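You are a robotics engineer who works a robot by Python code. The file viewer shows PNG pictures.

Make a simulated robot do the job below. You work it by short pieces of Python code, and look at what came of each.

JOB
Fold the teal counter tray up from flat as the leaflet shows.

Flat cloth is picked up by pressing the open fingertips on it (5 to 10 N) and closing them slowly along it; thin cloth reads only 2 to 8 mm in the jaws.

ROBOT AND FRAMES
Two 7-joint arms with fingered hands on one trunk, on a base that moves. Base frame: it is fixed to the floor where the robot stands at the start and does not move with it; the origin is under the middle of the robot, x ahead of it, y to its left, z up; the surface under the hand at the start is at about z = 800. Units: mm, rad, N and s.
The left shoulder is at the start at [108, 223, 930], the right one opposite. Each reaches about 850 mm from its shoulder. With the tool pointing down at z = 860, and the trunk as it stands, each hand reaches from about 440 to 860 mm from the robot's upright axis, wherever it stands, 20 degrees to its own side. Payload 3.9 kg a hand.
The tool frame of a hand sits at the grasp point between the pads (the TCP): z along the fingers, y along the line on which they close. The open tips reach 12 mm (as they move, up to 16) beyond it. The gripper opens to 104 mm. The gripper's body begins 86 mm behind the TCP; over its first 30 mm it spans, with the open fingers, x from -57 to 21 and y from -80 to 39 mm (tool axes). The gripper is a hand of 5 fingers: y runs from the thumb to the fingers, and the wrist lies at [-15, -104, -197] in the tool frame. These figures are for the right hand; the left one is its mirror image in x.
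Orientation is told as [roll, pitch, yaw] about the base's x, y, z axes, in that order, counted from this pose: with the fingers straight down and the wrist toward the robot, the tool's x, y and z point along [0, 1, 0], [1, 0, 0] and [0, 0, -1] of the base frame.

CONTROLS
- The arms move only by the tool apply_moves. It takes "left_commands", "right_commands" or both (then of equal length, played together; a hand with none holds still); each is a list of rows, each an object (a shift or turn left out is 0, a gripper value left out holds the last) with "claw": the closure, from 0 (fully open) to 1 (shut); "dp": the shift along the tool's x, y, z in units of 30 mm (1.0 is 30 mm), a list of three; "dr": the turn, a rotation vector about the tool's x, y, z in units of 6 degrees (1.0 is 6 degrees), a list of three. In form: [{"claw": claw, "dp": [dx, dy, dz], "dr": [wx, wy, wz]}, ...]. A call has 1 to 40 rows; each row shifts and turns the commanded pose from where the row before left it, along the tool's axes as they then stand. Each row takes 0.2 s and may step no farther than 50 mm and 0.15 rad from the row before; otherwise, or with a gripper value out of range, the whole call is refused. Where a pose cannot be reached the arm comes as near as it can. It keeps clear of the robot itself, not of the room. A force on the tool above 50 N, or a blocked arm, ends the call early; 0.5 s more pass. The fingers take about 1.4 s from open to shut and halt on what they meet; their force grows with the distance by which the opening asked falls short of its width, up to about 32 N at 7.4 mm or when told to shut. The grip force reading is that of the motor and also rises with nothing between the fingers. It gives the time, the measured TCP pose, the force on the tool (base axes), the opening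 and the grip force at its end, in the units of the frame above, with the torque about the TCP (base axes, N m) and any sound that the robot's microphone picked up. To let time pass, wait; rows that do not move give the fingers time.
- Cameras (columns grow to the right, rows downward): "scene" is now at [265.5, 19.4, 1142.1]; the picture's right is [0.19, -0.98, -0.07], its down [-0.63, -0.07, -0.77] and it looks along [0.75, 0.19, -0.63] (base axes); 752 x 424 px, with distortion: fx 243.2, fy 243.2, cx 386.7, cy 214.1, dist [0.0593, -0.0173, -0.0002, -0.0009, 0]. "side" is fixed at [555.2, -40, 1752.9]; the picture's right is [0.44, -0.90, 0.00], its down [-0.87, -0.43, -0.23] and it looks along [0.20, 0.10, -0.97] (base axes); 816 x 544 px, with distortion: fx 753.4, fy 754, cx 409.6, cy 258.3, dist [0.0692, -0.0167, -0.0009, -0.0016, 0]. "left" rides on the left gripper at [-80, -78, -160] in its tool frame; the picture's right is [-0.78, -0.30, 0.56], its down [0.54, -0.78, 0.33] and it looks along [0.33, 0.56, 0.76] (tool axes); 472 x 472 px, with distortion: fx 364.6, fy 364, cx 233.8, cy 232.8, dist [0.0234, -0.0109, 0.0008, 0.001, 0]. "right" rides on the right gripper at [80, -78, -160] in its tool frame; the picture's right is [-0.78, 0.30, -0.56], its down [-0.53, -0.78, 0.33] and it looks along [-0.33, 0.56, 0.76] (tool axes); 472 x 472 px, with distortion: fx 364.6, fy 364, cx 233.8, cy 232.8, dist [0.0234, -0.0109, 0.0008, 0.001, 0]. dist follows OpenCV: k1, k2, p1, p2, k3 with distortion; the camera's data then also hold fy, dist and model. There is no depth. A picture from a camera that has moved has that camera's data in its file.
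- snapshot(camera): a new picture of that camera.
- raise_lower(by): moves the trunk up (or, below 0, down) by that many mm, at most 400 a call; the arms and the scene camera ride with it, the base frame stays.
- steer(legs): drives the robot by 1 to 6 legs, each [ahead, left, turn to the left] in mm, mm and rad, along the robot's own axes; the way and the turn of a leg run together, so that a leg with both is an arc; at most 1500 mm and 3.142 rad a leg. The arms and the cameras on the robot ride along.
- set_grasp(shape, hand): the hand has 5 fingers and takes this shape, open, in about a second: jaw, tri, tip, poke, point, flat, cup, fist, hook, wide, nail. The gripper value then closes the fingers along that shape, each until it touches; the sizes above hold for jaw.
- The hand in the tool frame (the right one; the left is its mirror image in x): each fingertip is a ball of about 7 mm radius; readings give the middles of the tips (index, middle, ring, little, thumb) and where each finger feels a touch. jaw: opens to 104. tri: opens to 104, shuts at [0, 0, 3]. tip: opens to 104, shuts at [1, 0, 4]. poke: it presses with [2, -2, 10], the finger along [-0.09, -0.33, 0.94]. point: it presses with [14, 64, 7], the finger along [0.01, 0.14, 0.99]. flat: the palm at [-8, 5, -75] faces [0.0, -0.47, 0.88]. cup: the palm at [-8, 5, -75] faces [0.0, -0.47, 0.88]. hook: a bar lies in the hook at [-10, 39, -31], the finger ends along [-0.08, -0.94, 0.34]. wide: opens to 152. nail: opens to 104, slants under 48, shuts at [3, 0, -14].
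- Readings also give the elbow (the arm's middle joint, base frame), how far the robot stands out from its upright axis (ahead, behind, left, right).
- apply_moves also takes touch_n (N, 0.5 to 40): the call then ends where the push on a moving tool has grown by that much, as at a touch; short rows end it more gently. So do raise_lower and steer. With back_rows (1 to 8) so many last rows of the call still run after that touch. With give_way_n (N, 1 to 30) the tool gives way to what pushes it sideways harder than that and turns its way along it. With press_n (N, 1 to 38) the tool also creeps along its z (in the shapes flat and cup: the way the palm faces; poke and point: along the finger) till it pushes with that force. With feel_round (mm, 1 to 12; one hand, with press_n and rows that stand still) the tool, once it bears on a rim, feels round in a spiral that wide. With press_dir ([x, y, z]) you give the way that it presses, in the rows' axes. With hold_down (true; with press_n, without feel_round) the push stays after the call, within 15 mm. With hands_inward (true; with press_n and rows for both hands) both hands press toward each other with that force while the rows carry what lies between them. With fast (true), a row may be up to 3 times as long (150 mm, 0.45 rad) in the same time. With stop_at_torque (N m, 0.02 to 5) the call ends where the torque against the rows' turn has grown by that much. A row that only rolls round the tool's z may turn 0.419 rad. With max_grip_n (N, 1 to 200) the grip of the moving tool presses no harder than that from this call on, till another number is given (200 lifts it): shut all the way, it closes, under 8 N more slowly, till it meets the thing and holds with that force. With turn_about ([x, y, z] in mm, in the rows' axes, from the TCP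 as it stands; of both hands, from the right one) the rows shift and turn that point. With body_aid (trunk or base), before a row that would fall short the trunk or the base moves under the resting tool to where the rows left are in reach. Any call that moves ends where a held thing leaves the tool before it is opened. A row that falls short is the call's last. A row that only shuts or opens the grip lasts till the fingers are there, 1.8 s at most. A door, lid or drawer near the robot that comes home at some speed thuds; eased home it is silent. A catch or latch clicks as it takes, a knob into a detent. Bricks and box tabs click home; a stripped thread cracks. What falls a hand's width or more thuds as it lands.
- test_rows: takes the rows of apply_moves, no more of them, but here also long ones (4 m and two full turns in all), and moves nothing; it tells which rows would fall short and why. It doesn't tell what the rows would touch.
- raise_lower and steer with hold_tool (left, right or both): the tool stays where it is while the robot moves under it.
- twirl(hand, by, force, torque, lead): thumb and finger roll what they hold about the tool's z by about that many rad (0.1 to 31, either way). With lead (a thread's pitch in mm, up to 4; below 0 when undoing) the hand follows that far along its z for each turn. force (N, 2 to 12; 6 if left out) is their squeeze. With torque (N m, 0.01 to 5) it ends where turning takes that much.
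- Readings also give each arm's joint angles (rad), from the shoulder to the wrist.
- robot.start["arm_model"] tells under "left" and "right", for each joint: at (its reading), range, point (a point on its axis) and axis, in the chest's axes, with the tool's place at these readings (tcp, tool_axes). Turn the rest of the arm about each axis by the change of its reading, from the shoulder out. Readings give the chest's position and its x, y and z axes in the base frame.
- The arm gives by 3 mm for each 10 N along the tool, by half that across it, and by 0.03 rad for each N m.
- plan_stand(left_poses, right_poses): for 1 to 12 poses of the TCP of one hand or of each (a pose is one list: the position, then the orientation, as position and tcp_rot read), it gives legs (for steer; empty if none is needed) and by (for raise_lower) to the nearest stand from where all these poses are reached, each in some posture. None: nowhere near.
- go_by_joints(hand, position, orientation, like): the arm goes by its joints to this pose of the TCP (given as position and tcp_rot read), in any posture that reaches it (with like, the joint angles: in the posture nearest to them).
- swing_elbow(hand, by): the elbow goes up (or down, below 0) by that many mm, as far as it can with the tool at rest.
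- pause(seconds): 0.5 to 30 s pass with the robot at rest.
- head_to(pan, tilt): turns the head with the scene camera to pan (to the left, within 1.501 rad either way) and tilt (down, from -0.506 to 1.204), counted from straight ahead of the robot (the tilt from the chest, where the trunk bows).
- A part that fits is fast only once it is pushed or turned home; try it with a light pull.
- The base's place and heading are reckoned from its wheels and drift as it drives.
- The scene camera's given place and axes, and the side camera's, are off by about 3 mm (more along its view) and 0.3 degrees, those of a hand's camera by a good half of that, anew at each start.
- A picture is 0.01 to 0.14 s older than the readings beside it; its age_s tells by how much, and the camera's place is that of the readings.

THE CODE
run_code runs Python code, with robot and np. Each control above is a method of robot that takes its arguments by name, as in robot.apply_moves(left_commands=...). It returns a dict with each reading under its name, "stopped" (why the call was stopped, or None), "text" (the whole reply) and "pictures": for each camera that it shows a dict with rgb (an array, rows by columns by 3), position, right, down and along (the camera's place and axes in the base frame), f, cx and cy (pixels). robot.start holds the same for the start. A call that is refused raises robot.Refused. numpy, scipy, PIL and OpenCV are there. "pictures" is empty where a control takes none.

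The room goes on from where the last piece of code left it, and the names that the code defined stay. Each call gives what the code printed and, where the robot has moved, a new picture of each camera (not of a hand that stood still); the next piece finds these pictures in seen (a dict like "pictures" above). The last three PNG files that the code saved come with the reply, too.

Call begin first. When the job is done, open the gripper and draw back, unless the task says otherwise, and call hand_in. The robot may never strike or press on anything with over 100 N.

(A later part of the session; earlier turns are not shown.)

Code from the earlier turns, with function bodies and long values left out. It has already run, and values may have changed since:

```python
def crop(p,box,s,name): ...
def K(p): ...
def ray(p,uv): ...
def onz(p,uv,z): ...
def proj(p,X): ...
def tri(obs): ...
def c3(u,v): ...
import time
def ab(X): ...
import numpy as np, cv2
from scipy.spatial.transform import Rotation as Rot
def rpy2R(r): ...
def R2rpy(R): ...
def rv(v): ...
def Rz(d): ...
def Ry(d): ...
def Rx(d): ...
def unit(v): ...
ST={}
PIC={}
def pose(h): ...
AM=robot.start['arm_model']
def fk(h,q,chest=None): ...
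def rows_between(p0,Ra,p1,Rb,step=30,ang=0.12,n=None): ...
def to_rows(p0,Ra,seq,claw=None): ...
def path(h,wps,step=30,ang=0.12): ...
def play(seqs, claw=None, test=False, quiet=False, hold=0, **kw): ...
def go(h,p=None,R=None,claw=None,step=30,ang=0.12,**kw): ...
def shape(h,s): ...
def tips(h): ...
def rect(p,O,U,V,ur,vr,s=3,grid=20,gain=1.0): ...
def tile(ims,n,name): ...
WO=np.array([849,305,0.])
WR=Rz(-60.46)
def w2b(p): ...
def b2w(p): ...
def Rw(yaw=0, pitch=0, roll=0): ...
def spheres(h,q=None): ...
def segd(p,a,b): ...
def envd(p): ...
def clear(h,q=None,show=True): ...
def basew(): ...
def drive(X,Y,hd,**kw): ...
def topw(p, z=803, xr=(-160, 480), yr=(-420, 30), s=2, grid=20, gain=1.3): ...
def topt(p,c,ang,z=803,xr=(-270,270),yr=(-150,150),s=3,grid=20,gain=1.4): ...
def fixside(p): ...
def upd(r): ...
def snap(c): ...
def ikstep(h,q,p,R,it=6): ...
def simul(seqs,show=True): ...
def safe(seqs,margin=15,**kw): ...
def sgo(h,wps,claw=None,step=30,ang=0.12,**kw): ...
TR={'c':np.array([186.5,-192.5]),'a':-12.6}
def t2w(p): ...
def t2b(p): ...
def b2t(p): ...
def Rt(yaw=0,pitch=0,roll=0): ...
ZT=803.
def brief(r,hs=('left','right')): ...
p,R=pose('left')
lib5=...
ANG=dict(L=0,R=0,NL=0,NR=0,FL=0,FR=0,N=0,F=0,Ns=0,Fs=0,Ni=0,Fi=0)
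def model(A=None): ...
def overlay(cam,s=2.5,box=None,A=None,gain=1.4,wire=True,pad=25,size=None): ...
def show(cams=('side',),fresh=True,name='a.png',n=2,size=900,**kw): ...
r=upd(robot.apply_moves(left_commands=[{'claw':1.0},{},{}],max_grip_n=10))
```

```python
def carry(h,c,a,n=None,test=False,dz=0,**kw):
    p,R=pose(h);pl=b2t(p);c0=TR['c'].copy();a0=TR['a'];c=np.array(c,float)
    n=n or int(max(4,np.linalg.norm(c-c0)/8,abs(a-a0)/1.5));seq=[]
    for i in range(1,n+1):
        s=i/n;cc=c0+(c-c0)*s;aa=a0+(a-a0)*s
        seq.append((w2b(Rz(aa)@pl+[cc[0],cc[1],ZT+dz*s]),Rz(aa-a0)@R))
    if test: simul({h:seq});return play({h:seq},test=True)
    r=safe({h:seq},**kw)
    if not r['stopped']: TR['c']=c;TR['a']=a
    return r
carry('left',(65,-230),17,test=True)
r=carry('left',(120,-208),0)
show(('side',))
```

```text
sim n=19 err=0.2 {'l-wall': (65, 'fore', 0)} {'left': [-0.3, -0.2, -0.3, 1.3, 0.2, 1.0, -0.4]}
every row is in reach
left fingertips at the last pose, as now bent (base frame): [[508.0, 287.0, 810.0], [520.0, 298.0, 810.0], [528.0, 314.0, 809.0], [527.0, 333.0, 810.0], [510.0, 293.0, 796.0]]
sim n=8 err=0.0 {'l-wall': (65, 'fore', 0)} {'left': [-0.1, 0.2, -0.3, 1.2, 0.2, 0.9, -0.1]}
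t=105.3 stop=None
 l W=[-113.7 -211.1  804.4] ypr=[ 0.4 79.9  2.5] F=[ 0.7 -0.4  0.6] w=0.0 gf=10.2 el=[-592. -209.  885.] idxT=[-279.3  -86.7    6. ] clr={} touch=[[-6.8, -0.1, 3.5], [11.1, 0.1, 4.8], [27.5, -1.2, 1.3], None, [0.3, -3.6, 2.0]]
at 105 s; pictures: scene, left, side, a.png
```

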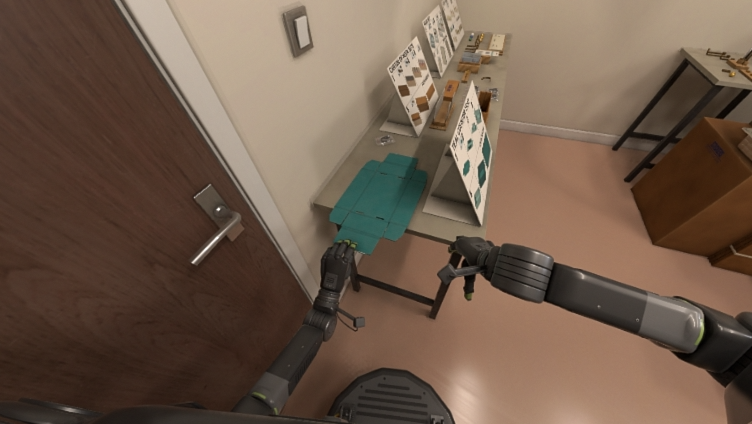

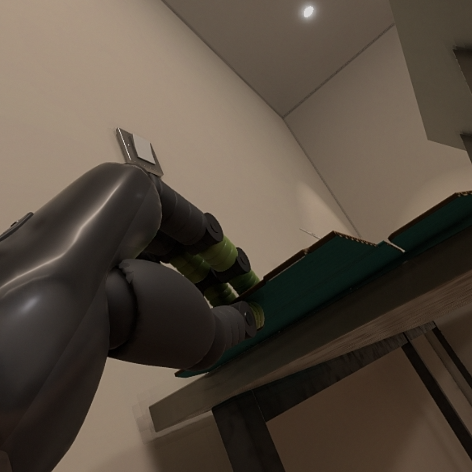

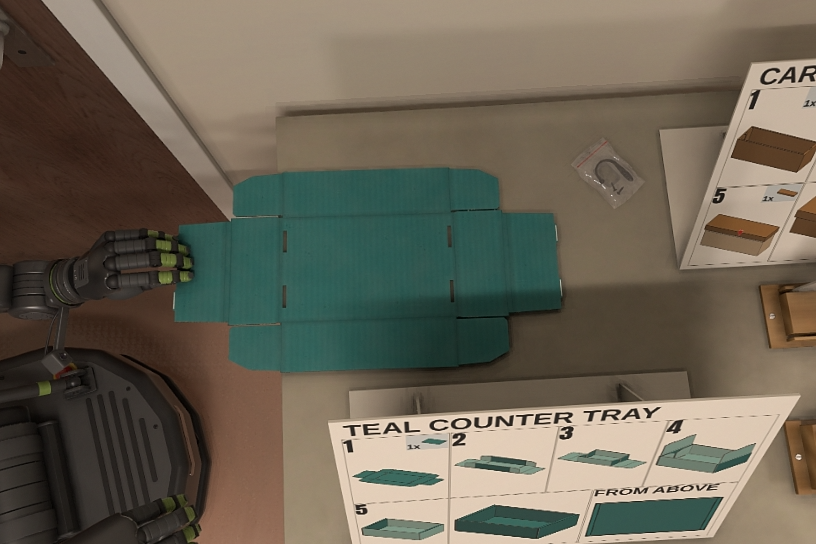

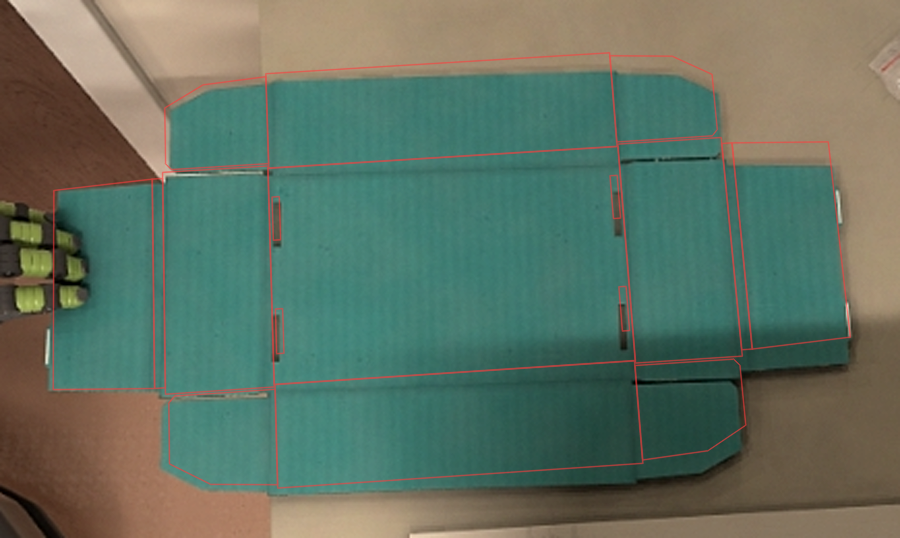

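```python
r=carry('left',(68,-224),18,dz=-1)
r=upd(robot.apply_moves(left_commands=[{'claw':0.6}]))
p,R=pose('left')
r=sgo('left',[(p+WR@[-35,60,0],R),(w2b([-200,-170,820]),Rw(5,70))])
lib6=r'''
from scipy.optimize import minimize
def tealmask(p):
    im=p['rgb'].astype(float);s=im.sum(2)+1
    return np.clip(((im[...,1]-im[...,0])/s-0.02)/0.12,0,1), im
def handmask(p):
    im=cv2.GaussianBlur(p['rgb'],(3,3),0).astype(float);s=im.sum(2)+1
    green=((im[...,1]-im[...,2])/s>0.12)&(im[...,1]>=im[...,0])
    grey=((im[...,0]-im[...,2])/s<0.075)&((im[...,1]-im[...,0])/s<0.03)
    m=cv2.morphologyEx((green|grey).astype('u1'),cv2.MORPH_OPEN,np.ones((4,4),'u1'))
    return cv2.dilate(m,np.ones((7,7),'u1'))>0
def render(p,A=None,ss=3):
    H,W=p['rgb'].shape[:2];im=np.zeros((H*ss,W*ss),'u1')
    for k,v in model(A).items():
        if k.startswith('slot'): continue
        X=(v@Rz(TR['a']).T+[TR['c'][0],TR['c'][1],ZT])@WR.T+WO
        if ((X-p['position'])@p['along']).min()<15: continue
        q=np.clip(((proj(p,X)+.5)*ss-.5)*16,-1e5,1e5).astype(np.int32);cv2.fillPoly(im,[q],255,cv2.LINE_8,4)
    return cv2.resize(im,(W,H),interpolation=cv2.INTER_AREA)/255.
def fit(cams=('side',),free=(),posefree=True):
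    D=[(PIC[c],tealmask(PIC[c])[0],~handmask(PIC[c])) for c in cams]
    x0=np.array([TR['c'][0],TR['c'][1],TR['a']]+[ANG[k] for k in free],float)
    def setx(x):
        if posefree: TR['c']=np.array(x[:2]);TR['a']=float(x[2])
        for k,v in zip(free,x[3:]): ANG[k]=float(v)
    def f(x):
        setx(x);return sum((((render(p,ss=2)-m)**2)*ok).sum() for p,m,ok in D)
    st=np.array([4,4,2]+[10]*len(free),float)
    for sc in (1,.4):
        res=minimize(f,x0,method='Nelder-Mead',options=dict(initial_simplex=np.vstack([x0,x0+np.diag(st*sc)]),xatol=.15,fatol=1,maxfev=120+80*len(free)));x0=res.x
    setx(x0);print('fit',round(res.fun),np.round(TR['c'],1),round(TR['a'],1),{k:round(ANG[k],1) for k in free})
'''
open('/workdir/lib6.py','w').write(lib6); exec(lib6)
snap('side');t0=time.time();fit();print(time.time()-t0)
show(('side',),fresh=False)
```

```text
sim n=12 err=0.2 {} {'left': [-0.2, -0.2, -0.2, 1.3, 0.2, 1.0, -0.5]}
t=109.5 stop=None
 l W=[-153.  -300.2  804.5] ypr=[17.5 79.8  3.3] F=[ 1.3 -0.2  0.3] w=0.0 gf=10.0 el=[-563. -197.  888.] idxT=[-267.3  -96.7    6.1] clr={} touch=[[-7.0, -0.1, 3.5], [10.0, 0.3, 4.7], [28.4, -2.3, 0.6], None, [0.5, -3.2, 1.9]]
sim n=6 err=0.0 {'l-wall': (-27, 'elbow', 5)} {'left': [-0.1, 0.8, -0.9, 1.7, 1.2, 1.1, -0.7]}
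Traceback (most recent call last):
  File "code19", line 5, in <module>
    r=sgo('left',[(p+WR@[-35,60,0],R),(w2b([-200,-170,820]),Rw(5,70))])
Exception: pre-check failed
at 111 s; pictures: scene, left, side
```

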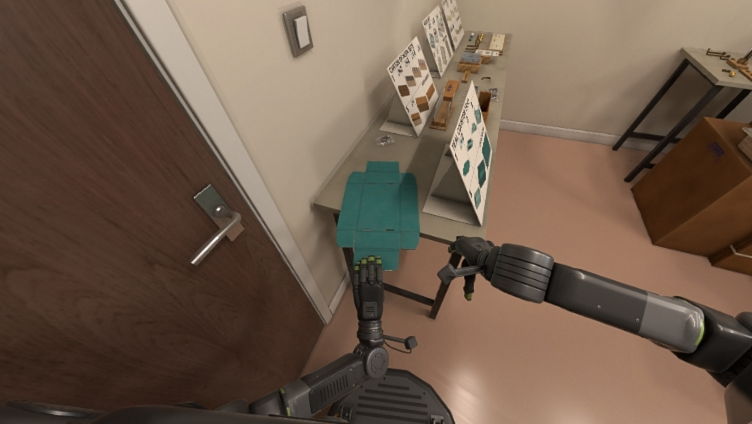

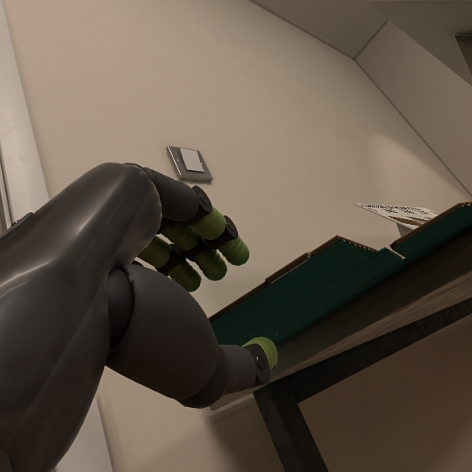

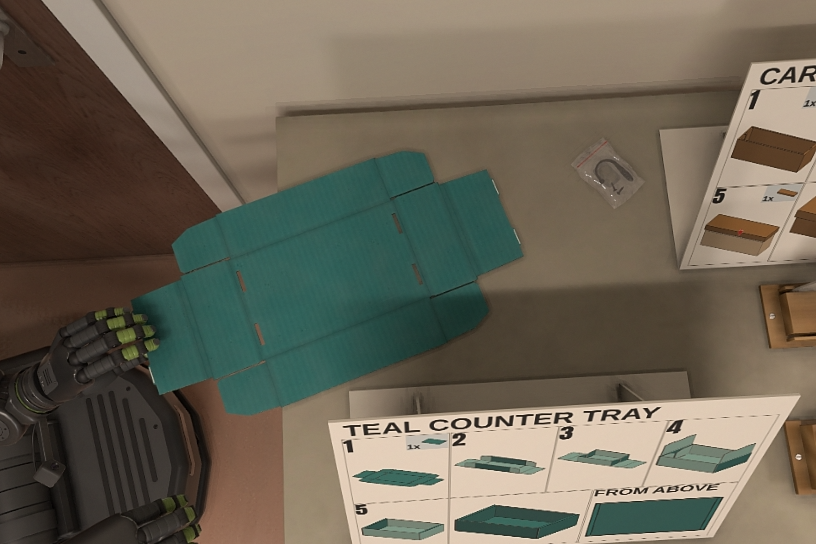

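```python
lib6=r'''
from scipy.optimize import minimize
def tealmask(p):
    im=p['rgb'].astype(float);s=im.sum(2)+1
    return np.clip(((im[...,1]-im[...,0])/s-0.0)/0.12,0,1), im
def handmask(p):
    im=cv2.GaussianBlur(p['rgb'],(3,3),0).astype(float);s=im.sum(2)+1
    green=((im[...,1]-im[...,2])/s>0.12)&(im[...,1]>=im[...,0])
    grey=((im[...,0]-im[...,2])/s<0.075)&((im[...,1]-im[...,0])/s<0.03)
    m=cv2.morphologyEx((green|grey).astype('u1'),cv2.MORPH_OPEN,np.ones((4,4),'u1'))
    return cv2.dilate(m,np.ones((7,7),'u1'))>0
def render(p,A=None,ss=3):
    H,W=p['rgb'].shape[:2];im=np.zeros((H*ss,W*ss),'u1')
    for k,v in model(A).items():
        if k.startswith('slot'): continue
        X=(v@Rz(TR['a']).T+[TR['c'][0],TR['c'][1],ZT])@WR.T+WO
        if ((X-p['position'])@p['along']).min()<15: continue
        q=np.clip(((proj(p,X)+.5)*ss-.5)*16,-1e5,1e5).astype(np.int32);cv2.fillPoly(im,[q],255,cv2.LINE_8,4)
    return cv2.resize(im,(W,H),interpolation=cv2.INTER_AREA)/255.
def fit(cams=('side',),free=(),posefree=True):
    D=[(PIC[c],tealmask(PIC[c])[0],~handmask(PIC[c])) for c in cams]
    x0=np.array([TR['c'][0],TR['c'][1],TR['a']]+[ANG[k] for k in free],float)
    def setx(x):
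        if posefree: TR['c']=np.array(x[:2]);TR['a']=float(x[2])
        for k,v in zip(free,x[3:]): ANG[k]=float(v)
    def f(x):
        setx(x);return sum((((render(p,ss=2)-m)**2)*ok).sum() for p,m,ok in D)
    st=np.array([4,4,2]+[10]*len(free),float)
    for sc in (1,.4):
        res=minimize(f,x0,method='Nelder-Mead',options=dict(initial_simplex=np.vstack([x0,x0+np.diag(st*sc)]),xatol=.15,fatol=1,maxfev=120+80*len(free)));x0=res.x
    setx(x0);print('fit',round(res.fun),np.round(TR['c'],1),round(TR['a'],1),{k:round(ANG[k],1) for k in free})
'''
open('/workdir/lib6.py','w').write(lib6); exec(lib6)
p,R=pose('left')
r=sgo('left',[(w2b([-185,-285,804]),Rw(3,80)),(w2b([-205,-245,804]),Rw(-5,80))])
r=upd(robot.swing_elbow(hand='left',by=-25));brief(r,['left']);print(ST['left_joint angles'])
snap('side');t0=time.time();fit();print(time.time()-t0)
show(('side',),fresh=False)
```

```text
sim n=5 err=0.0 {'l-wall': (4, 'elbow', 4)} {'left': [0.1, 0.6, -1.1, 1.4, 1.0, 1.3, -0.5]}
Traceback (most recent call last):
  File "code20", line 36, in <module>
    r=sgo('left',[(w2b([-185,-285,804]),Rw(3,80)),(w2b([-205,-245,804]),Rw(-5,80))])
Exception: pre-check failed
at 111 s; pictures: none, as the robot has not moved
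```

```python
r=upd(robot.swing_elbow(hand='left',by=-25));brief(r,['left']);print(ST['left_joint angles'])
p,R=pose('left')
r=sgo('left',[(w2b([-180,-305,804]),Rw(14,80)),(w2b([-175,-300,870]),Rw(5,65)),(w2b([-130,-230,890]),Rw(0,55))])
snap('side');t0=time.time();fit();print(time.time()-t0)
show(('side',),fresh=False)
```

```text
t=111.7 stop=None
 l W=[-153.  -300.2  804.3] ypr=[18.2 79.8  2.6] F=[ 0.6 -0.5  0.4] w=42.6 gf=0.1 el=[-565. -201.  888.] idxT=[-225.4   -9.3   28.3] clr={}
  left hand out of reach, approached as far as the arm can: row 1
[0.037, 0.202, -0.976, 1.274, 1.051, 1.358, -0.927]
sim n=7 err=0.1 {'l-wall': (-12, 'elbow', 6)} {'left': [0.0, 0.7, -0.7, 2.0, 1.9, 0.6, -1.4]}
Traceback (most recent call last):
  File "code21", line 4, in <module>
    r=sgo('left',[(w2b([-180,-305,804]),Rw(14,80)),(w2b([-175,-300,870]),Rw(5,65)),(w2b([-130,-230,890]),Rw(0,55))])
Exception: pre-check failed
at 112 s; pictures: scene, side
```

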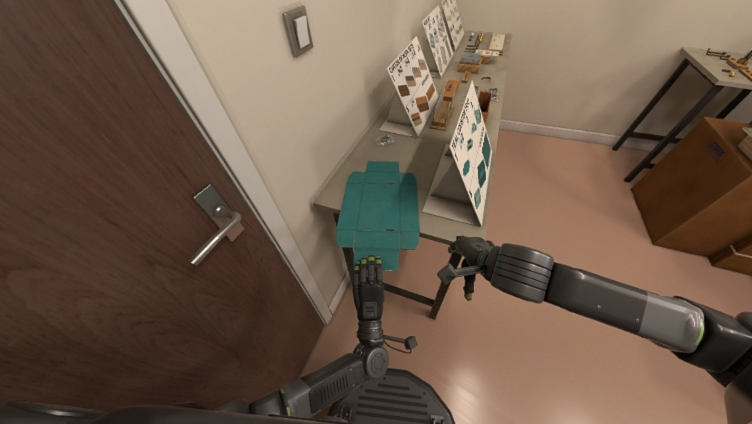

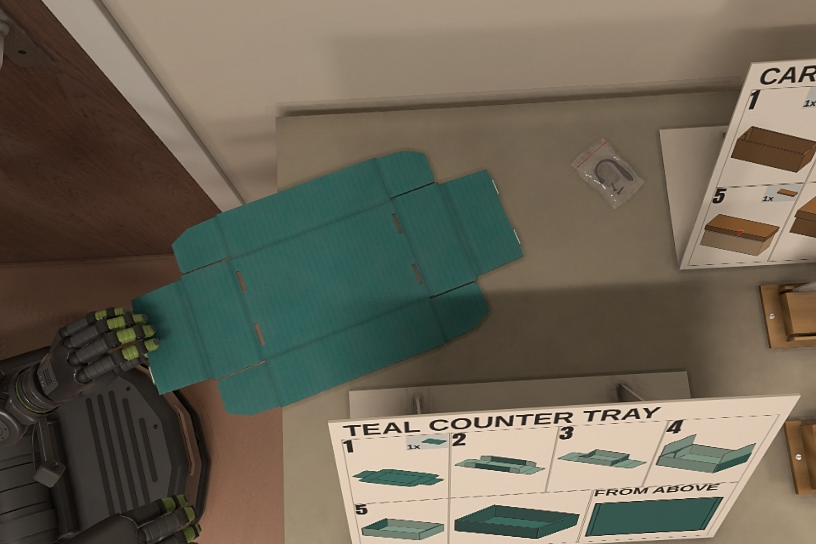

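```python
lib7=r'''
from scipy.optimize import least_squares
def ikpost(h,p,R,j2=0.25,q0=None,chest=None):
    rg=np.array(AM[h]['range']);q0=np.clip(np.array(ST[h+'_joint angles'] if q0 is None else q0,float),rg[:,0]+.02,rg[:,1]-.02)
    def f(q):
        t,T,_,_=fk(h,q,chest);return np.r_[(p-t)/3,Rot.from_matrix(R@T.T).as_rotvec()*100,(q[1]-j2)*3,(q-q0)*.1]
    s=least_squares(f,q0,bounds=(rg[:,0]+.01,rg[:,1]-.01));return s.x,float(np.linalg.norm(s.fun[:6])*3)
def jgo(h,p,R,j2=0.25,do=True,margin=15,verbose=False):
    q,e=ikpost(h,p,R,j2);q0=np.array(ST[h+'_joint angles']);best={};tr=[]
    o='left' if h=='right' else 'right';So=spheres(o)
    for s in np.linspace(0,1,12):
        qq=q0+(q-q0)*s
        for k,v in clear(h,qq,False).items():
            if k=='table' and v[1]=='palm': continue
            if v[0]<best.get(k,(1e9,))[0]: best[k]=v
        d=min(np.linalg.norm(a[0]-b[0])-a[1]-b[1] for a in spheres(h,qq) for b in So)
        if d<best.get('self',(1e9,))[0]: best['self']=(round(d),'')
        tr.append(b2t(fk(h,qq)[0]))
    print('jgo err=%.1f'%e,np.round(q,2).tolist(),{k:v for k,v in best.items() if v[0]<80},'el',b2w(fk(h,q)[2][3]))
    if verbose: print(np.array(tr))
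    if not do: return q
    if e>3 or min(v[0] for v in best.values())<margin: raise Exception('pre-check failed')
    r=upd(robot.go_by_joints(hand=h,position=[float(x) for x in p],orientation=[float(x) for x in R2rpy(R)],like=[float(x) for x in q]));brief(r,[h]);print(ST[h+'_joint angles']);return r
'''
open('/workdir/lib7.py','w').write(lib7); exec(lib7)
r=sgo('left',[(w2b([-182,-307,804]),Rw(16,80))]);print(ST['left_joint angles'])
snap('side');t0=time.time();fit();print(time.time()-t0)
show(('side',),fresh=False)
jgo('left',w2b([-215,-200,800]),Rw(-5,70),do=False,verbose=True)
def tipat(h,tip_t,R,loc):  # TCP so that tool point loc is at tray point tip_t
    return t2b(tip_t)-R@np.array(loc,float)
PT={'left':np.array([-13.6,64,-1.]),'right':np.array([13.6,64,-1.])}
R=Rt(-20,65)
jgo('left',tipat('left',[-95,118,-16],R,PT['left']),R,do=False)
jgo('left',tipat('left',[-140,150,-16],R,PT['left']),R,do=False)
R=Rt(-25,40)
jgo('left',tipat('left',[-95,50,45],R,PT['left']),R,do=False)
```

```text
sim n=1 err=0.0 {} {'left': [-0.0, 0.3, -1.0, 1.3, 1.0, 1.4, -0.9]}
t=113.2 stop=None
 l W=[-181.3 -308.1  804.7] ypr=[17.5 79.9 -1.4] F=[-0.5 -0.3  0. ] w=42.6 gf=0.0 el=[-585. -181.  892.] idxT=[-255.2   -8.4   28.7] clr={}
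[-0.016, 0.271, -1.009, 1.349, 1.016, 1.351, -0.883]
fit 6075 [  69.8 -227.7] 17.4 {}
0.7863967418670654
jgo err=0.0 [-0.4, 0.26, -0.12, 1.59, -0.08, 0.75, 0.27] {} el [-699.1 -200.4  912.1]
[[-265.6   -2.     2.2]
 [-263.1   -1.    13.6]
 [-261.3    1.7   22.9]
 [-260.     5.9   29.9]
 [-259.1   11.6   34.4]
 [-258.6   19.    36.2]
 [-258.4   28.2   35.3]
 [-258.5   39.4   31.8]
 [-258.9   53.1   25.8]
 [-259.8   69.4   17.7]
 [-261.2   88.8    8. ]
 [-263.6  111.4   -3. ]]
jgo err=0.0 [0.12, 0.26, -0.22, 0.93, -0.03, 0.82, 0.31] {'wall': (58, 'fore')} el [-541.2 -162.8  895.9]
jgo err=0.0 [-0.04, 0.26, -0.06, 1.07, -0.2, 0.84, 0.43] {'wall': (41, 'fore')} el [-588.3 -171.3  892.5]
jgo err=0.2 [0.1, 0.6, -0.54, 1.71, 2.85, 0.2, -2.27] {'wall': (4, 'elbow'), 'handle': (71, 'fore')} el [-575.3  -72.2  935.8]
at 113 s; pictures: scene, left, side, a.png
```

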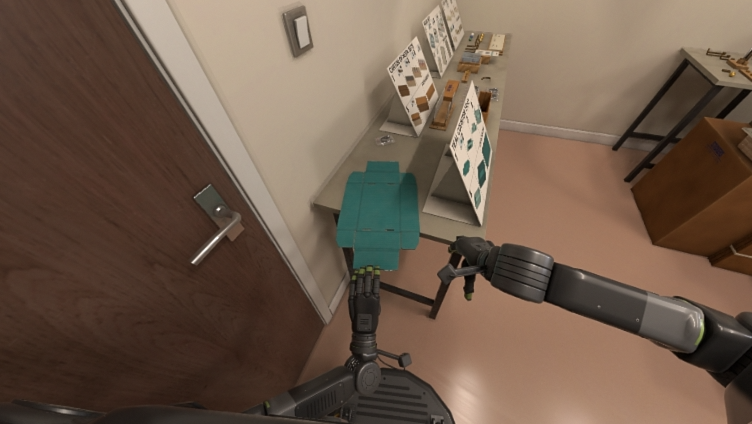

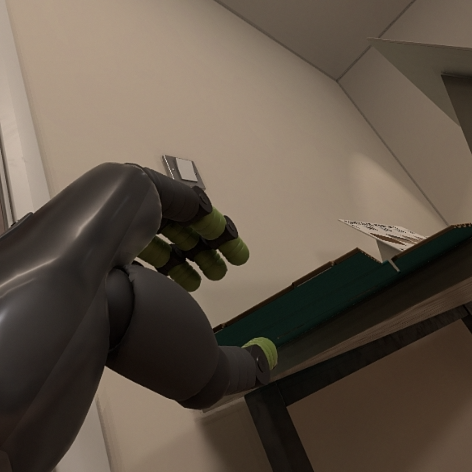

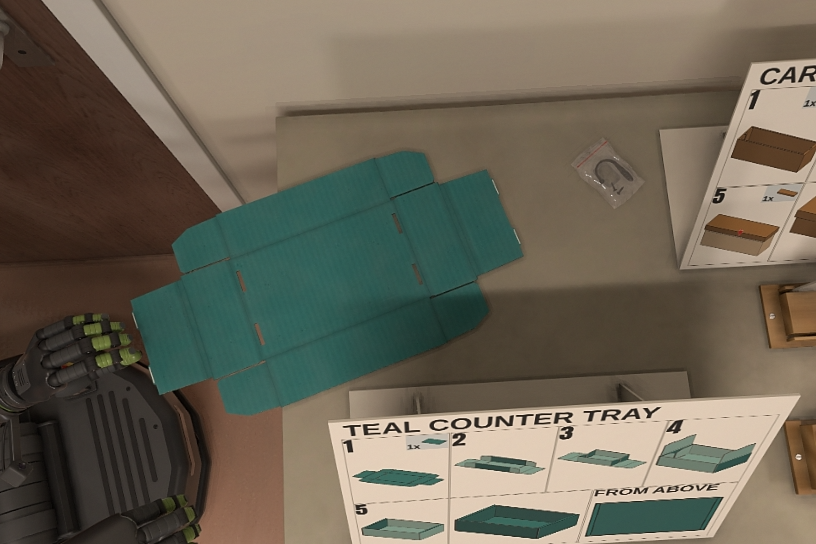

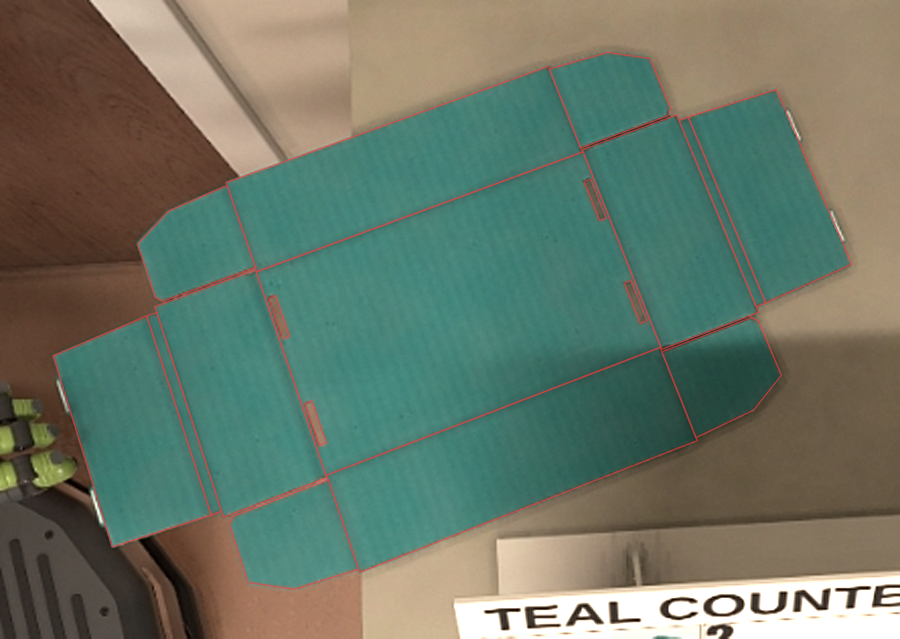

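```python
r=sgo('left',[(w2b([-196,-311,804]),Rw(14,80))])
r=jgo('left',w2b([-228,-195,800]),Rw(-5,70),verbose=True)
shape('left','point');print(ST['left_fingertips'])
PT['left']=np.array(ST['left_fingertips'][0])
r=sgo('right',[(w2b([-90,-400,900]),Rw(35,15))],claw=0.9)
r=sgo('right',[(t2b([-25,3,45]),Rt(15,12))],claw=0.9)
print(ST['right_joint angles'],b2t(tips('right')))
show(('side','right'))
```

```text
sim n=1 err=0.0 {} {'left': [-0.0, 0.3, -1.0, 1.4, 1.0, 1.3, -0.9]}
t=114.0 stop=None
 l W=[-196.7 -310.5  804.4] ypr=[14.8 79.9 -1. ] F=[ 0.3  0.4 -0.3] w=42.6 gf=0.0 el=[-597. -174.  892.] idxT=[-271.5   -5.2   28.4] clr={}
jgo err=0.0 [-0.44, 0.26, -0.09, 1.6, -0.1, 0.77, 0.3] {} el [-709.  -202.1  915.9]
[[-281.4   -1.3    1.6]
 [-278.2   -0.2   13.6]
 [-275.6    2.7   23.4]
 [-273.6    7.3   30.8]
 [-272.1   13.6   35.5]
 [-271.    21.6   37.4]
 [-270.2   31.6   36.5]
 [-269.8   43.7   32.9]
 [-269.8   58.3   26.7]
 [-270.5   75.7   18.4]
 [-271.9   96.2    8.3]
 [-274.5  120.    -3. ]]
t=116.7 stop=None
 l W=[-228.4 -194.   799.3] ypr=[-5.  70.1  0.1] F=[-0.3  0.9 -0.2] w=42.6 gf=0.1 el=[-709. -197.  920.] idxT=[-265.   111.4   21.6] clr={}
[-0.438, 0.265, -0.101, 1.6, -0.077, 0.778, 0.272]
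[[-14.8, 64.8, -1.0], [10.0, -7.9, -51.5], [24.8, -10.7, -60.7], [37.9, -10.3, -61.3], [-19.5, 33.1, -27.4]]
sim n=5 err=11.6 {} {'right': [0.9, 0.6, -1.3, 2.1, -2.9, 1.2, -2.1]}
Traceback (most recent call last):
  File "code23", line 6, in <module>
    r=sgo('right',[(w2b([-90,-400,900]),Rw(35,15))],claw=0.9)
Exception: pre-check failed
at 118 s; pictures: scene, left, side
```

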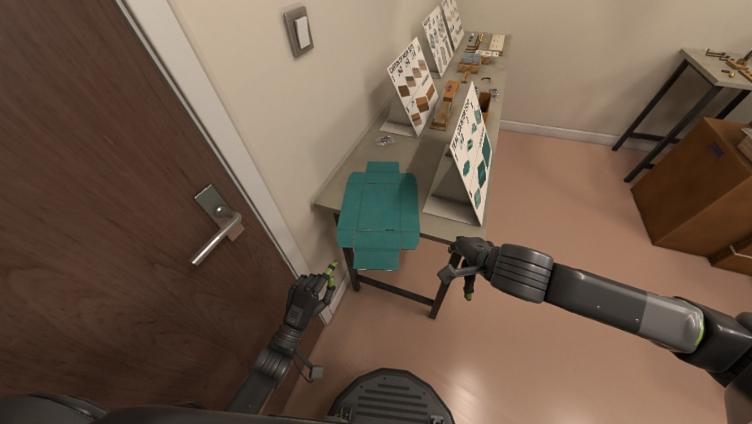

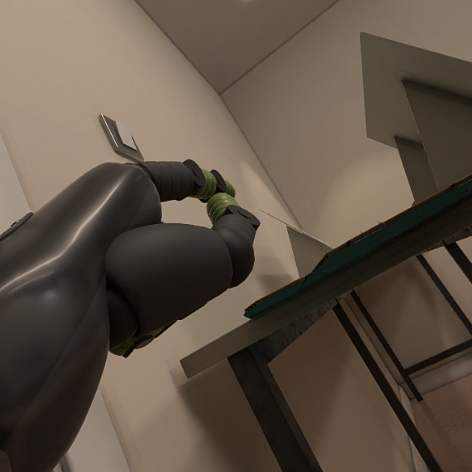

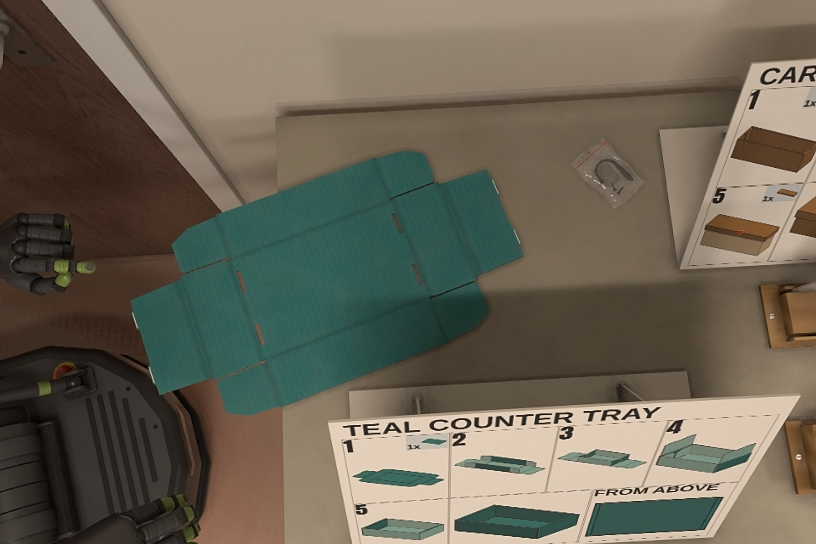

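```python
def qgo(h,q,do=True):
    q=np.array(q,float);q0=np.array(ST[h+'_joint angles']);t,T,_,_=fk(h,q);best={}
    for s in np.linspace(0,1,12):
        for k,v in clear(h,q0+(q-q0)*s,False).items():
            if v[0]<best.get(k,(1e9,))[0]: best[k]=v
    print('qgo',b2w(t),best)
    if do:
        assert min(v[0] for v in best.values())>15
        r=upd(robot.go_by_joints(hand=h,position=[float(x) for x in t],orientation=[float(x) for x in R2rpy(T)],like=[float(x) for x in q]));brief(r,[h]);print(ST[h+'_joint angles'])
q=np.array(ST['right_joint angles']);print(q.tolist())
q1=q.copy();q1[5]=0.3;q1[3]-=0.2
qgo('right',q1)
q2=np.array(ST['right_joint angles']);q2[4]+=np.pi;q2[5]=-0.35;q2[6]+=np.pi
qgo('right',q2)
```

```text
[0.824, 0.864, -1.229, 2.334, -2.69, 1.431, -1.981]
qgo [-146.2 -367.1  987.2] {'wall': (380, 'palm'), 'handle': (340, 'palm'), 'leaf': (155, 'palm'), 'leaf2': (640, 'palm'), 'table': (159, 'palm')}
t=120.9 stop=None
 r W=[-145.6 -365.9  987.3] ypr=[41.8 32.  37.8] F=[-0.6  0.6 -0.4] w=101.7 gf=0.1 el=[-244. -874. 1053.] idxT=[-204.5  -41.   217. ] clr={}
[0.794, 0.859, -1.196, 2.14, -2.655, 0.307, -2.035]
qgo [-143.9 -370.5  979.7] {'wall': (369, 'palm'), 'handle': (318, 'palm'), 'leaf': (156, 'palm'), 'leaf2': (641, 'palm'), 'table': (190, 'cam')}
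t=125.6 stop=None
 r W=[-143.6 -370.9  979.1] ypr=[41.6 30.5 36.2] F=[ 0.7 -0.4  0.1] w=101.7 gf=0.0 el=[-251. -873. 1050.] idxT=[-203.2  -46.2  207.3] clr={}
[0.768, 0.853, -1.166, 2.145, 0.51, -0.358, 1.066]
at 126 s; pictures: scene, right, left, side
```

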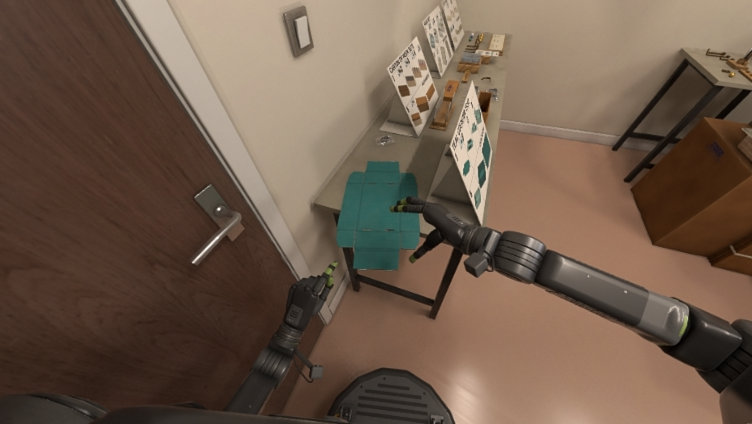

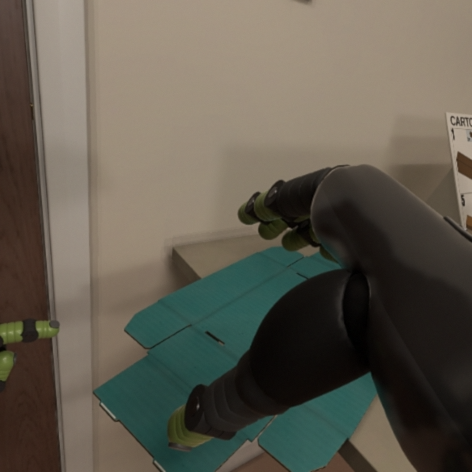

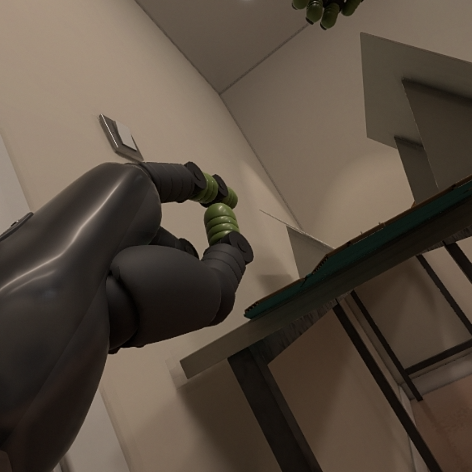

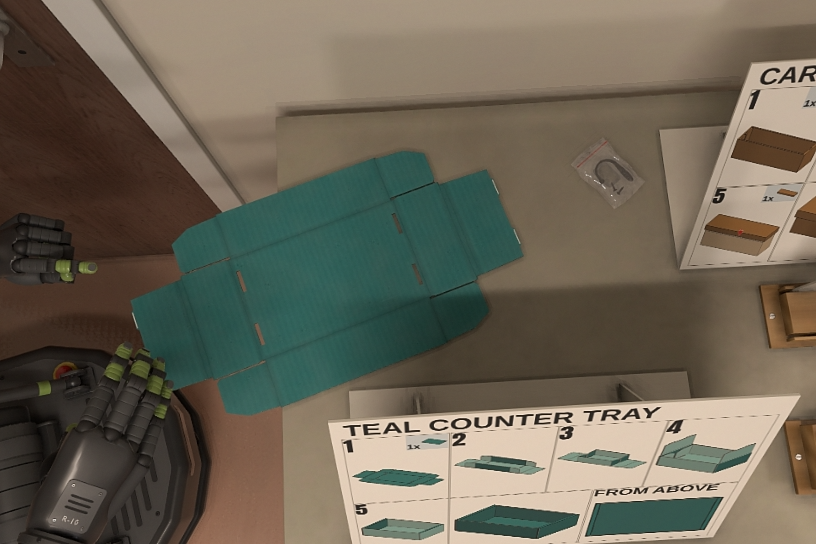

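```python
upd(robot.apply_moves(right_commands=[{'claw':0.85}]));print(ST['right_fingertips'])
r=jgo('right',t2b([-25,5,60]),Rt(15,3),j2=0.45,verbose=False)
r=go('right',t2b([-25,5,20]),Rt(15,3))
r=go('right',t2b([-25,5,5]),step=3,touch_n=3)
r=play({'right':[pose('right')]*5},press_n=16,hold_down=True)
print(b2t(tips('right')))
R=Rt(-25,62)
def ftip(h,pt,R): return (tipat(h,pt,R,PT[h]),R)
r=sgo('left',[ftip('left',[-215,150,-20],R),ftip('left',[-130,150,-20],R),ftip('left',[-95,118,-18],R)]);print(ST['left_joint angles'])
show(('side','left','right','scene'),size=750)
```

```text
[[6.0, 8.3, 1.8], [-10.9, 12.5, 2.0], [-27.7, 14.9, 1.1], [-43.6, 16.9, -11.8], [1.4, -5.2, 0.2]]
jgo err=0.2 [1.28, -0.05, -1.57, 0.88, 0.8, -0.87, 0.86] {} el [-171.4 -573.5 1112.3]
t=131.1 stop=None
 r W=[  44.4 -230.2  861.5] ypr=[32.7  2.9 -0.1] F=[ 0.2  0.5 -0.3] w=15.4 gf=0.0 el=[-171. -577. 1102.] idxT=[-11.5  14.7  55.2] clr={}
[1.251, -0.042, -1.497, 0.902, 0.749, -0.901, 0.836]
t=131.8 stop=None
 r W=[  44.4 -230.7  824. ] ypr=[32.2  2.8 -0.1] F=[ 0.5  0.4 -0.5] w=15.4 gf=0.0 el=[-181. -568. 1084.] idxT=[-11.5  14.1  17.6] clr={}
t=133.4 stop=stopped in row 5 (right hand): the force on the tool changed by as much as was asked; the commanded pose now lies on the row's line, as far along as the tool got
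 r W=[  45.1 -228.9  816.8] ypr=[32.1  3.  -0.1] F=[-0.2  0.5  0.1] w=15.8 gf=0.1 el=[-184. -561. 1082.] idxT=[-10.3  15.6  10.5] clr={}
t=134.9 stop=None
 r W=[  44.8 -229.2  815.8] ypr=[32.4  3.  -0.1] F=[-0.5 -3.6 17. ] w=16.3 gf=0.0 el=[-187. -558. 1080.] idxT=[-10.7  15.4   9.5] clr={} touch=[None, None, None, None, [2.2, -18.0, 12.3]]
  left_mean force: [0.04, -0.21, -0.1]
  right_mean force: [-2.5, -0.02, 13.52]
  right_still pressing with: 16
[[-10.7  15.4   9.5]
 [ -7.   -0.5   9.6]
 [ -2.7 -16.9  12.5]
 [  2.7 -31.9  25.5]
 [-37.8   1.4   9.2]]
sim n=9 err=0.0 {'l-wall': (15, 'fore', 6)} {'left': [0.1, 0.3, -0.3, 0.9, -0.1, 0.8, 0.4]}
t=137.2 stop=None
 l W=[ -84.7 -125.2  726.8] ypr=[-7.8 62.   0.2] F=[ 0.3 -0.5  0.3] w=96.1 gf=0.1 el=[-540. -144.  901.] idxT=[-96.5 118.9 -21.3] clr={'wall': (37, 'fore')}
  right_still pressing with: 16
[0.119, 0.318, -0.253, 0.969, -0.119, 0.78, 0.435]
at 137 s; pictures: scene, right, left, side, a.png
```

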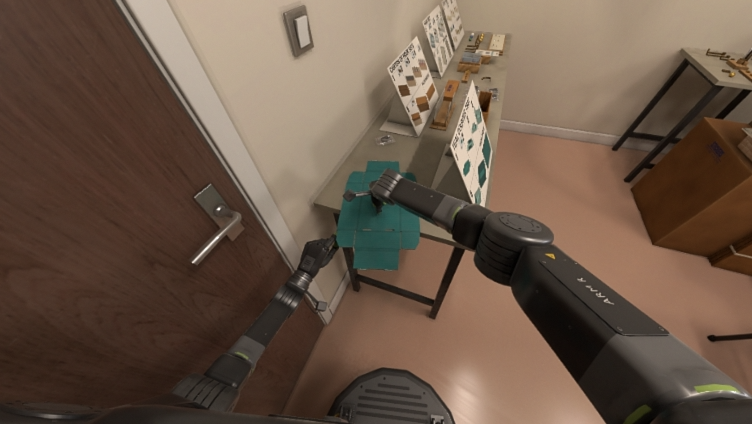

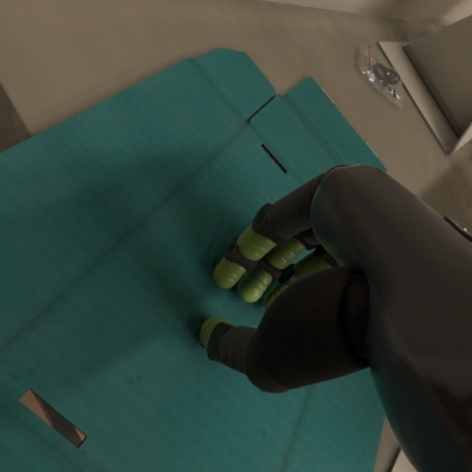

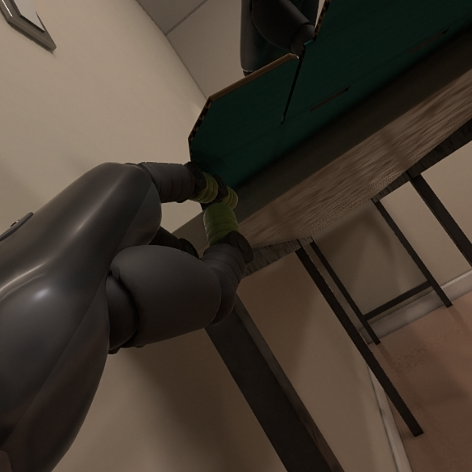

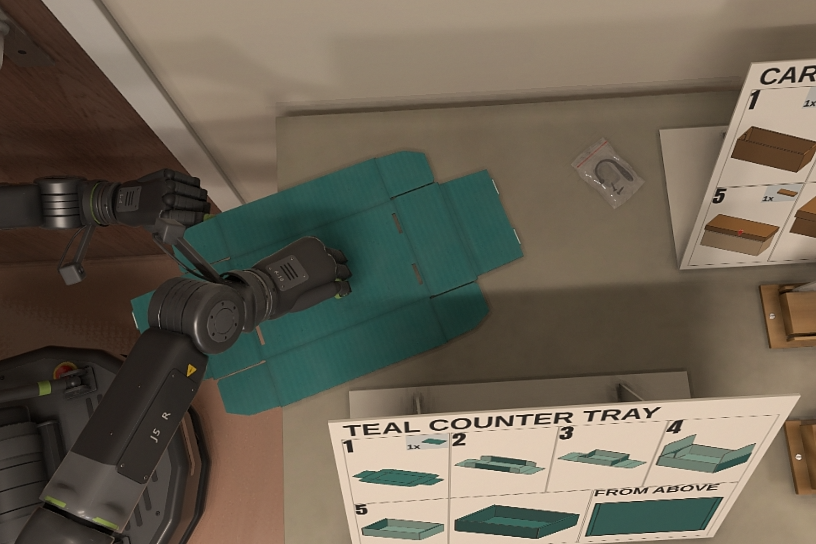

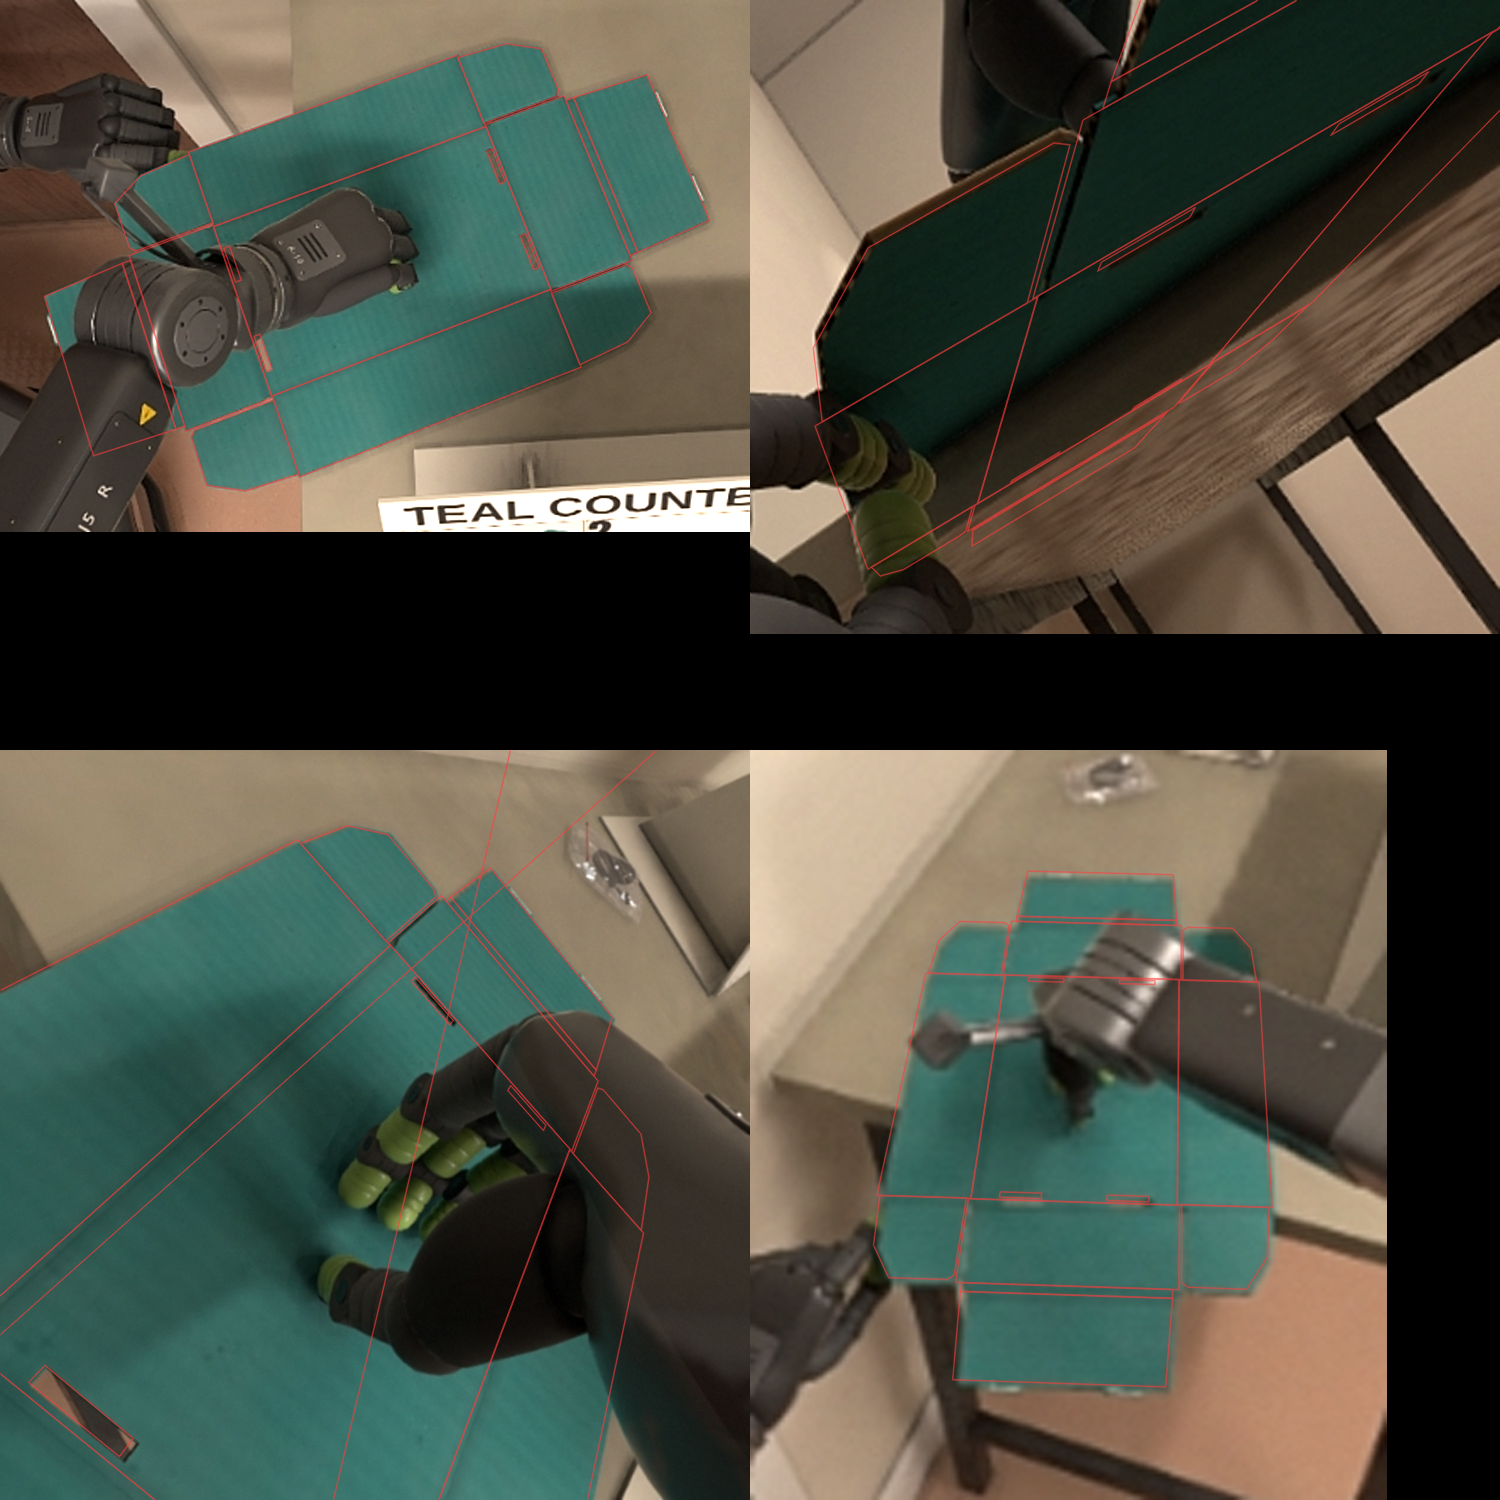

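```python
def wallpt(s,X,th,r=50,d=10):
    t=np.radians(th);return [X,s*(69+r*np.cos(t)+d*np.sin(t)),r*np.sin(t)-d*np.cos(t)]
def Ft(h): return (np.array(ST[h+'_ft_force'])@WR)@Rz(TR['a'])
R=Rt(-25,62)
r=sgo('left',[ftip('left',[-80,120,-19],R)])
for th in (10,25,45):
    r=sgo('left',[ftip('left',wallpt(1,-80,th),R)],step=5,hold=3);print('Ft',Ft('left'),Ft('right'))
ANG['L']=45
show(('side','right'),size=800)
```

```text
sim n=1 err=0.0 {'l-wall': (29, 'fore', 0)} {'left': [0.2, 0.3, -0.3, 0.9, -0.1, 0.8, 0.4]}
t=138.1 stop=None
 l W=[ -69.9 -118.7  727.3] ypr=[-7.7 62.   0.1] F=[0.3 1.6 0.8] w=96.1 gf=0.1 el=[-527. -142.  907.] idxT=[-80.4 120.8 -20.8] clr={'wall': (30, 'fore')}
  right_still pressing with: 16
sim n=4 err=0.1 {'l-wall': (29, 'fore', 3)} {'left': [0.1, 0.3, -0.3, 1.0, -0.1, 0.7, 0.5]}
t=139.6 stop=None
 l W=[ -68.  -118.8  744.1] ypr=[-7.7 61.8  0.1] F=[ 0.1  1.2 -4.5] w=96.1 gf=0.1 el=[-538. -136.  903.] idxT=[-78.5 119.7  -5.1] clr={'wall': (29, 'fore')} touch=[[-16.5, 62.8, -30.0], None, None, None, None]
  left_mean force: [0.64, 0.54, -3.03]
  right_mean force: [-4.1, -1.01, 14.72]
  right_still pressing with: 16
Ft [ 0.5  1.1 -4.5] [-1.3 -4.5 17.6]
sim n=3 err=0.0 {'l-wall': (30, 'fore', 1)} {'left': [0.1, 0.4, -0.3, 1.1, -0.1, 0.7, 0.5]}
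t=140.9 stop=None
 l W=[ -69.  -117.8  755.4] ypr=[-7.6 61.9 -0.1] F=[-0.9  0.7 -4.8] w=0.2 gf=0.1 el=[-545. -133.  904.] idxT=[-78.1 122.2   7.5] clr={'wall': (29, 'fore')} touch=[[-14.7, 64.7, -17.6], None, None, None, None]
  left_mean force: [0.67, 0.47, -4.2]
  right_mean force: [-3.69, -0.82, 16.79]
  right_still pressing with: 16
Ft [-0.6  0.9 -4.8] [-2.  -3.  17.5]
sim n=5 err=0.0 {'l-wall': (30, 'fore', 0)} {'left': [0.1, 0.4, -0.3, 1.2, -0.1, 0.6, 0.5]}
t=142.8 stop=None
 l W=[ -66.1 -126.1  772. ] ypr=[-7.1 61.9 -0.7] F=[ 0.5  2.3 -5.5] w=0.2 gf=0.0 el=[-557. -131.  906.] idxT=[-78.2 112.8  24.1] clr={'wall': (38, 'fore')} touch=[[-19.0, 67.7, -3.8], None, None, None, None]
  left_mean force: [3.11, 0.59, -5.14]
  right_mean force: [-3.03, -1.42, 15.7]
  right_still pressing with: 16
Ft [ 1.1  2.  -5.5] [-1.8 -2.3 15.7]
at 143 s; pictures: scene, left, side, a.png
```

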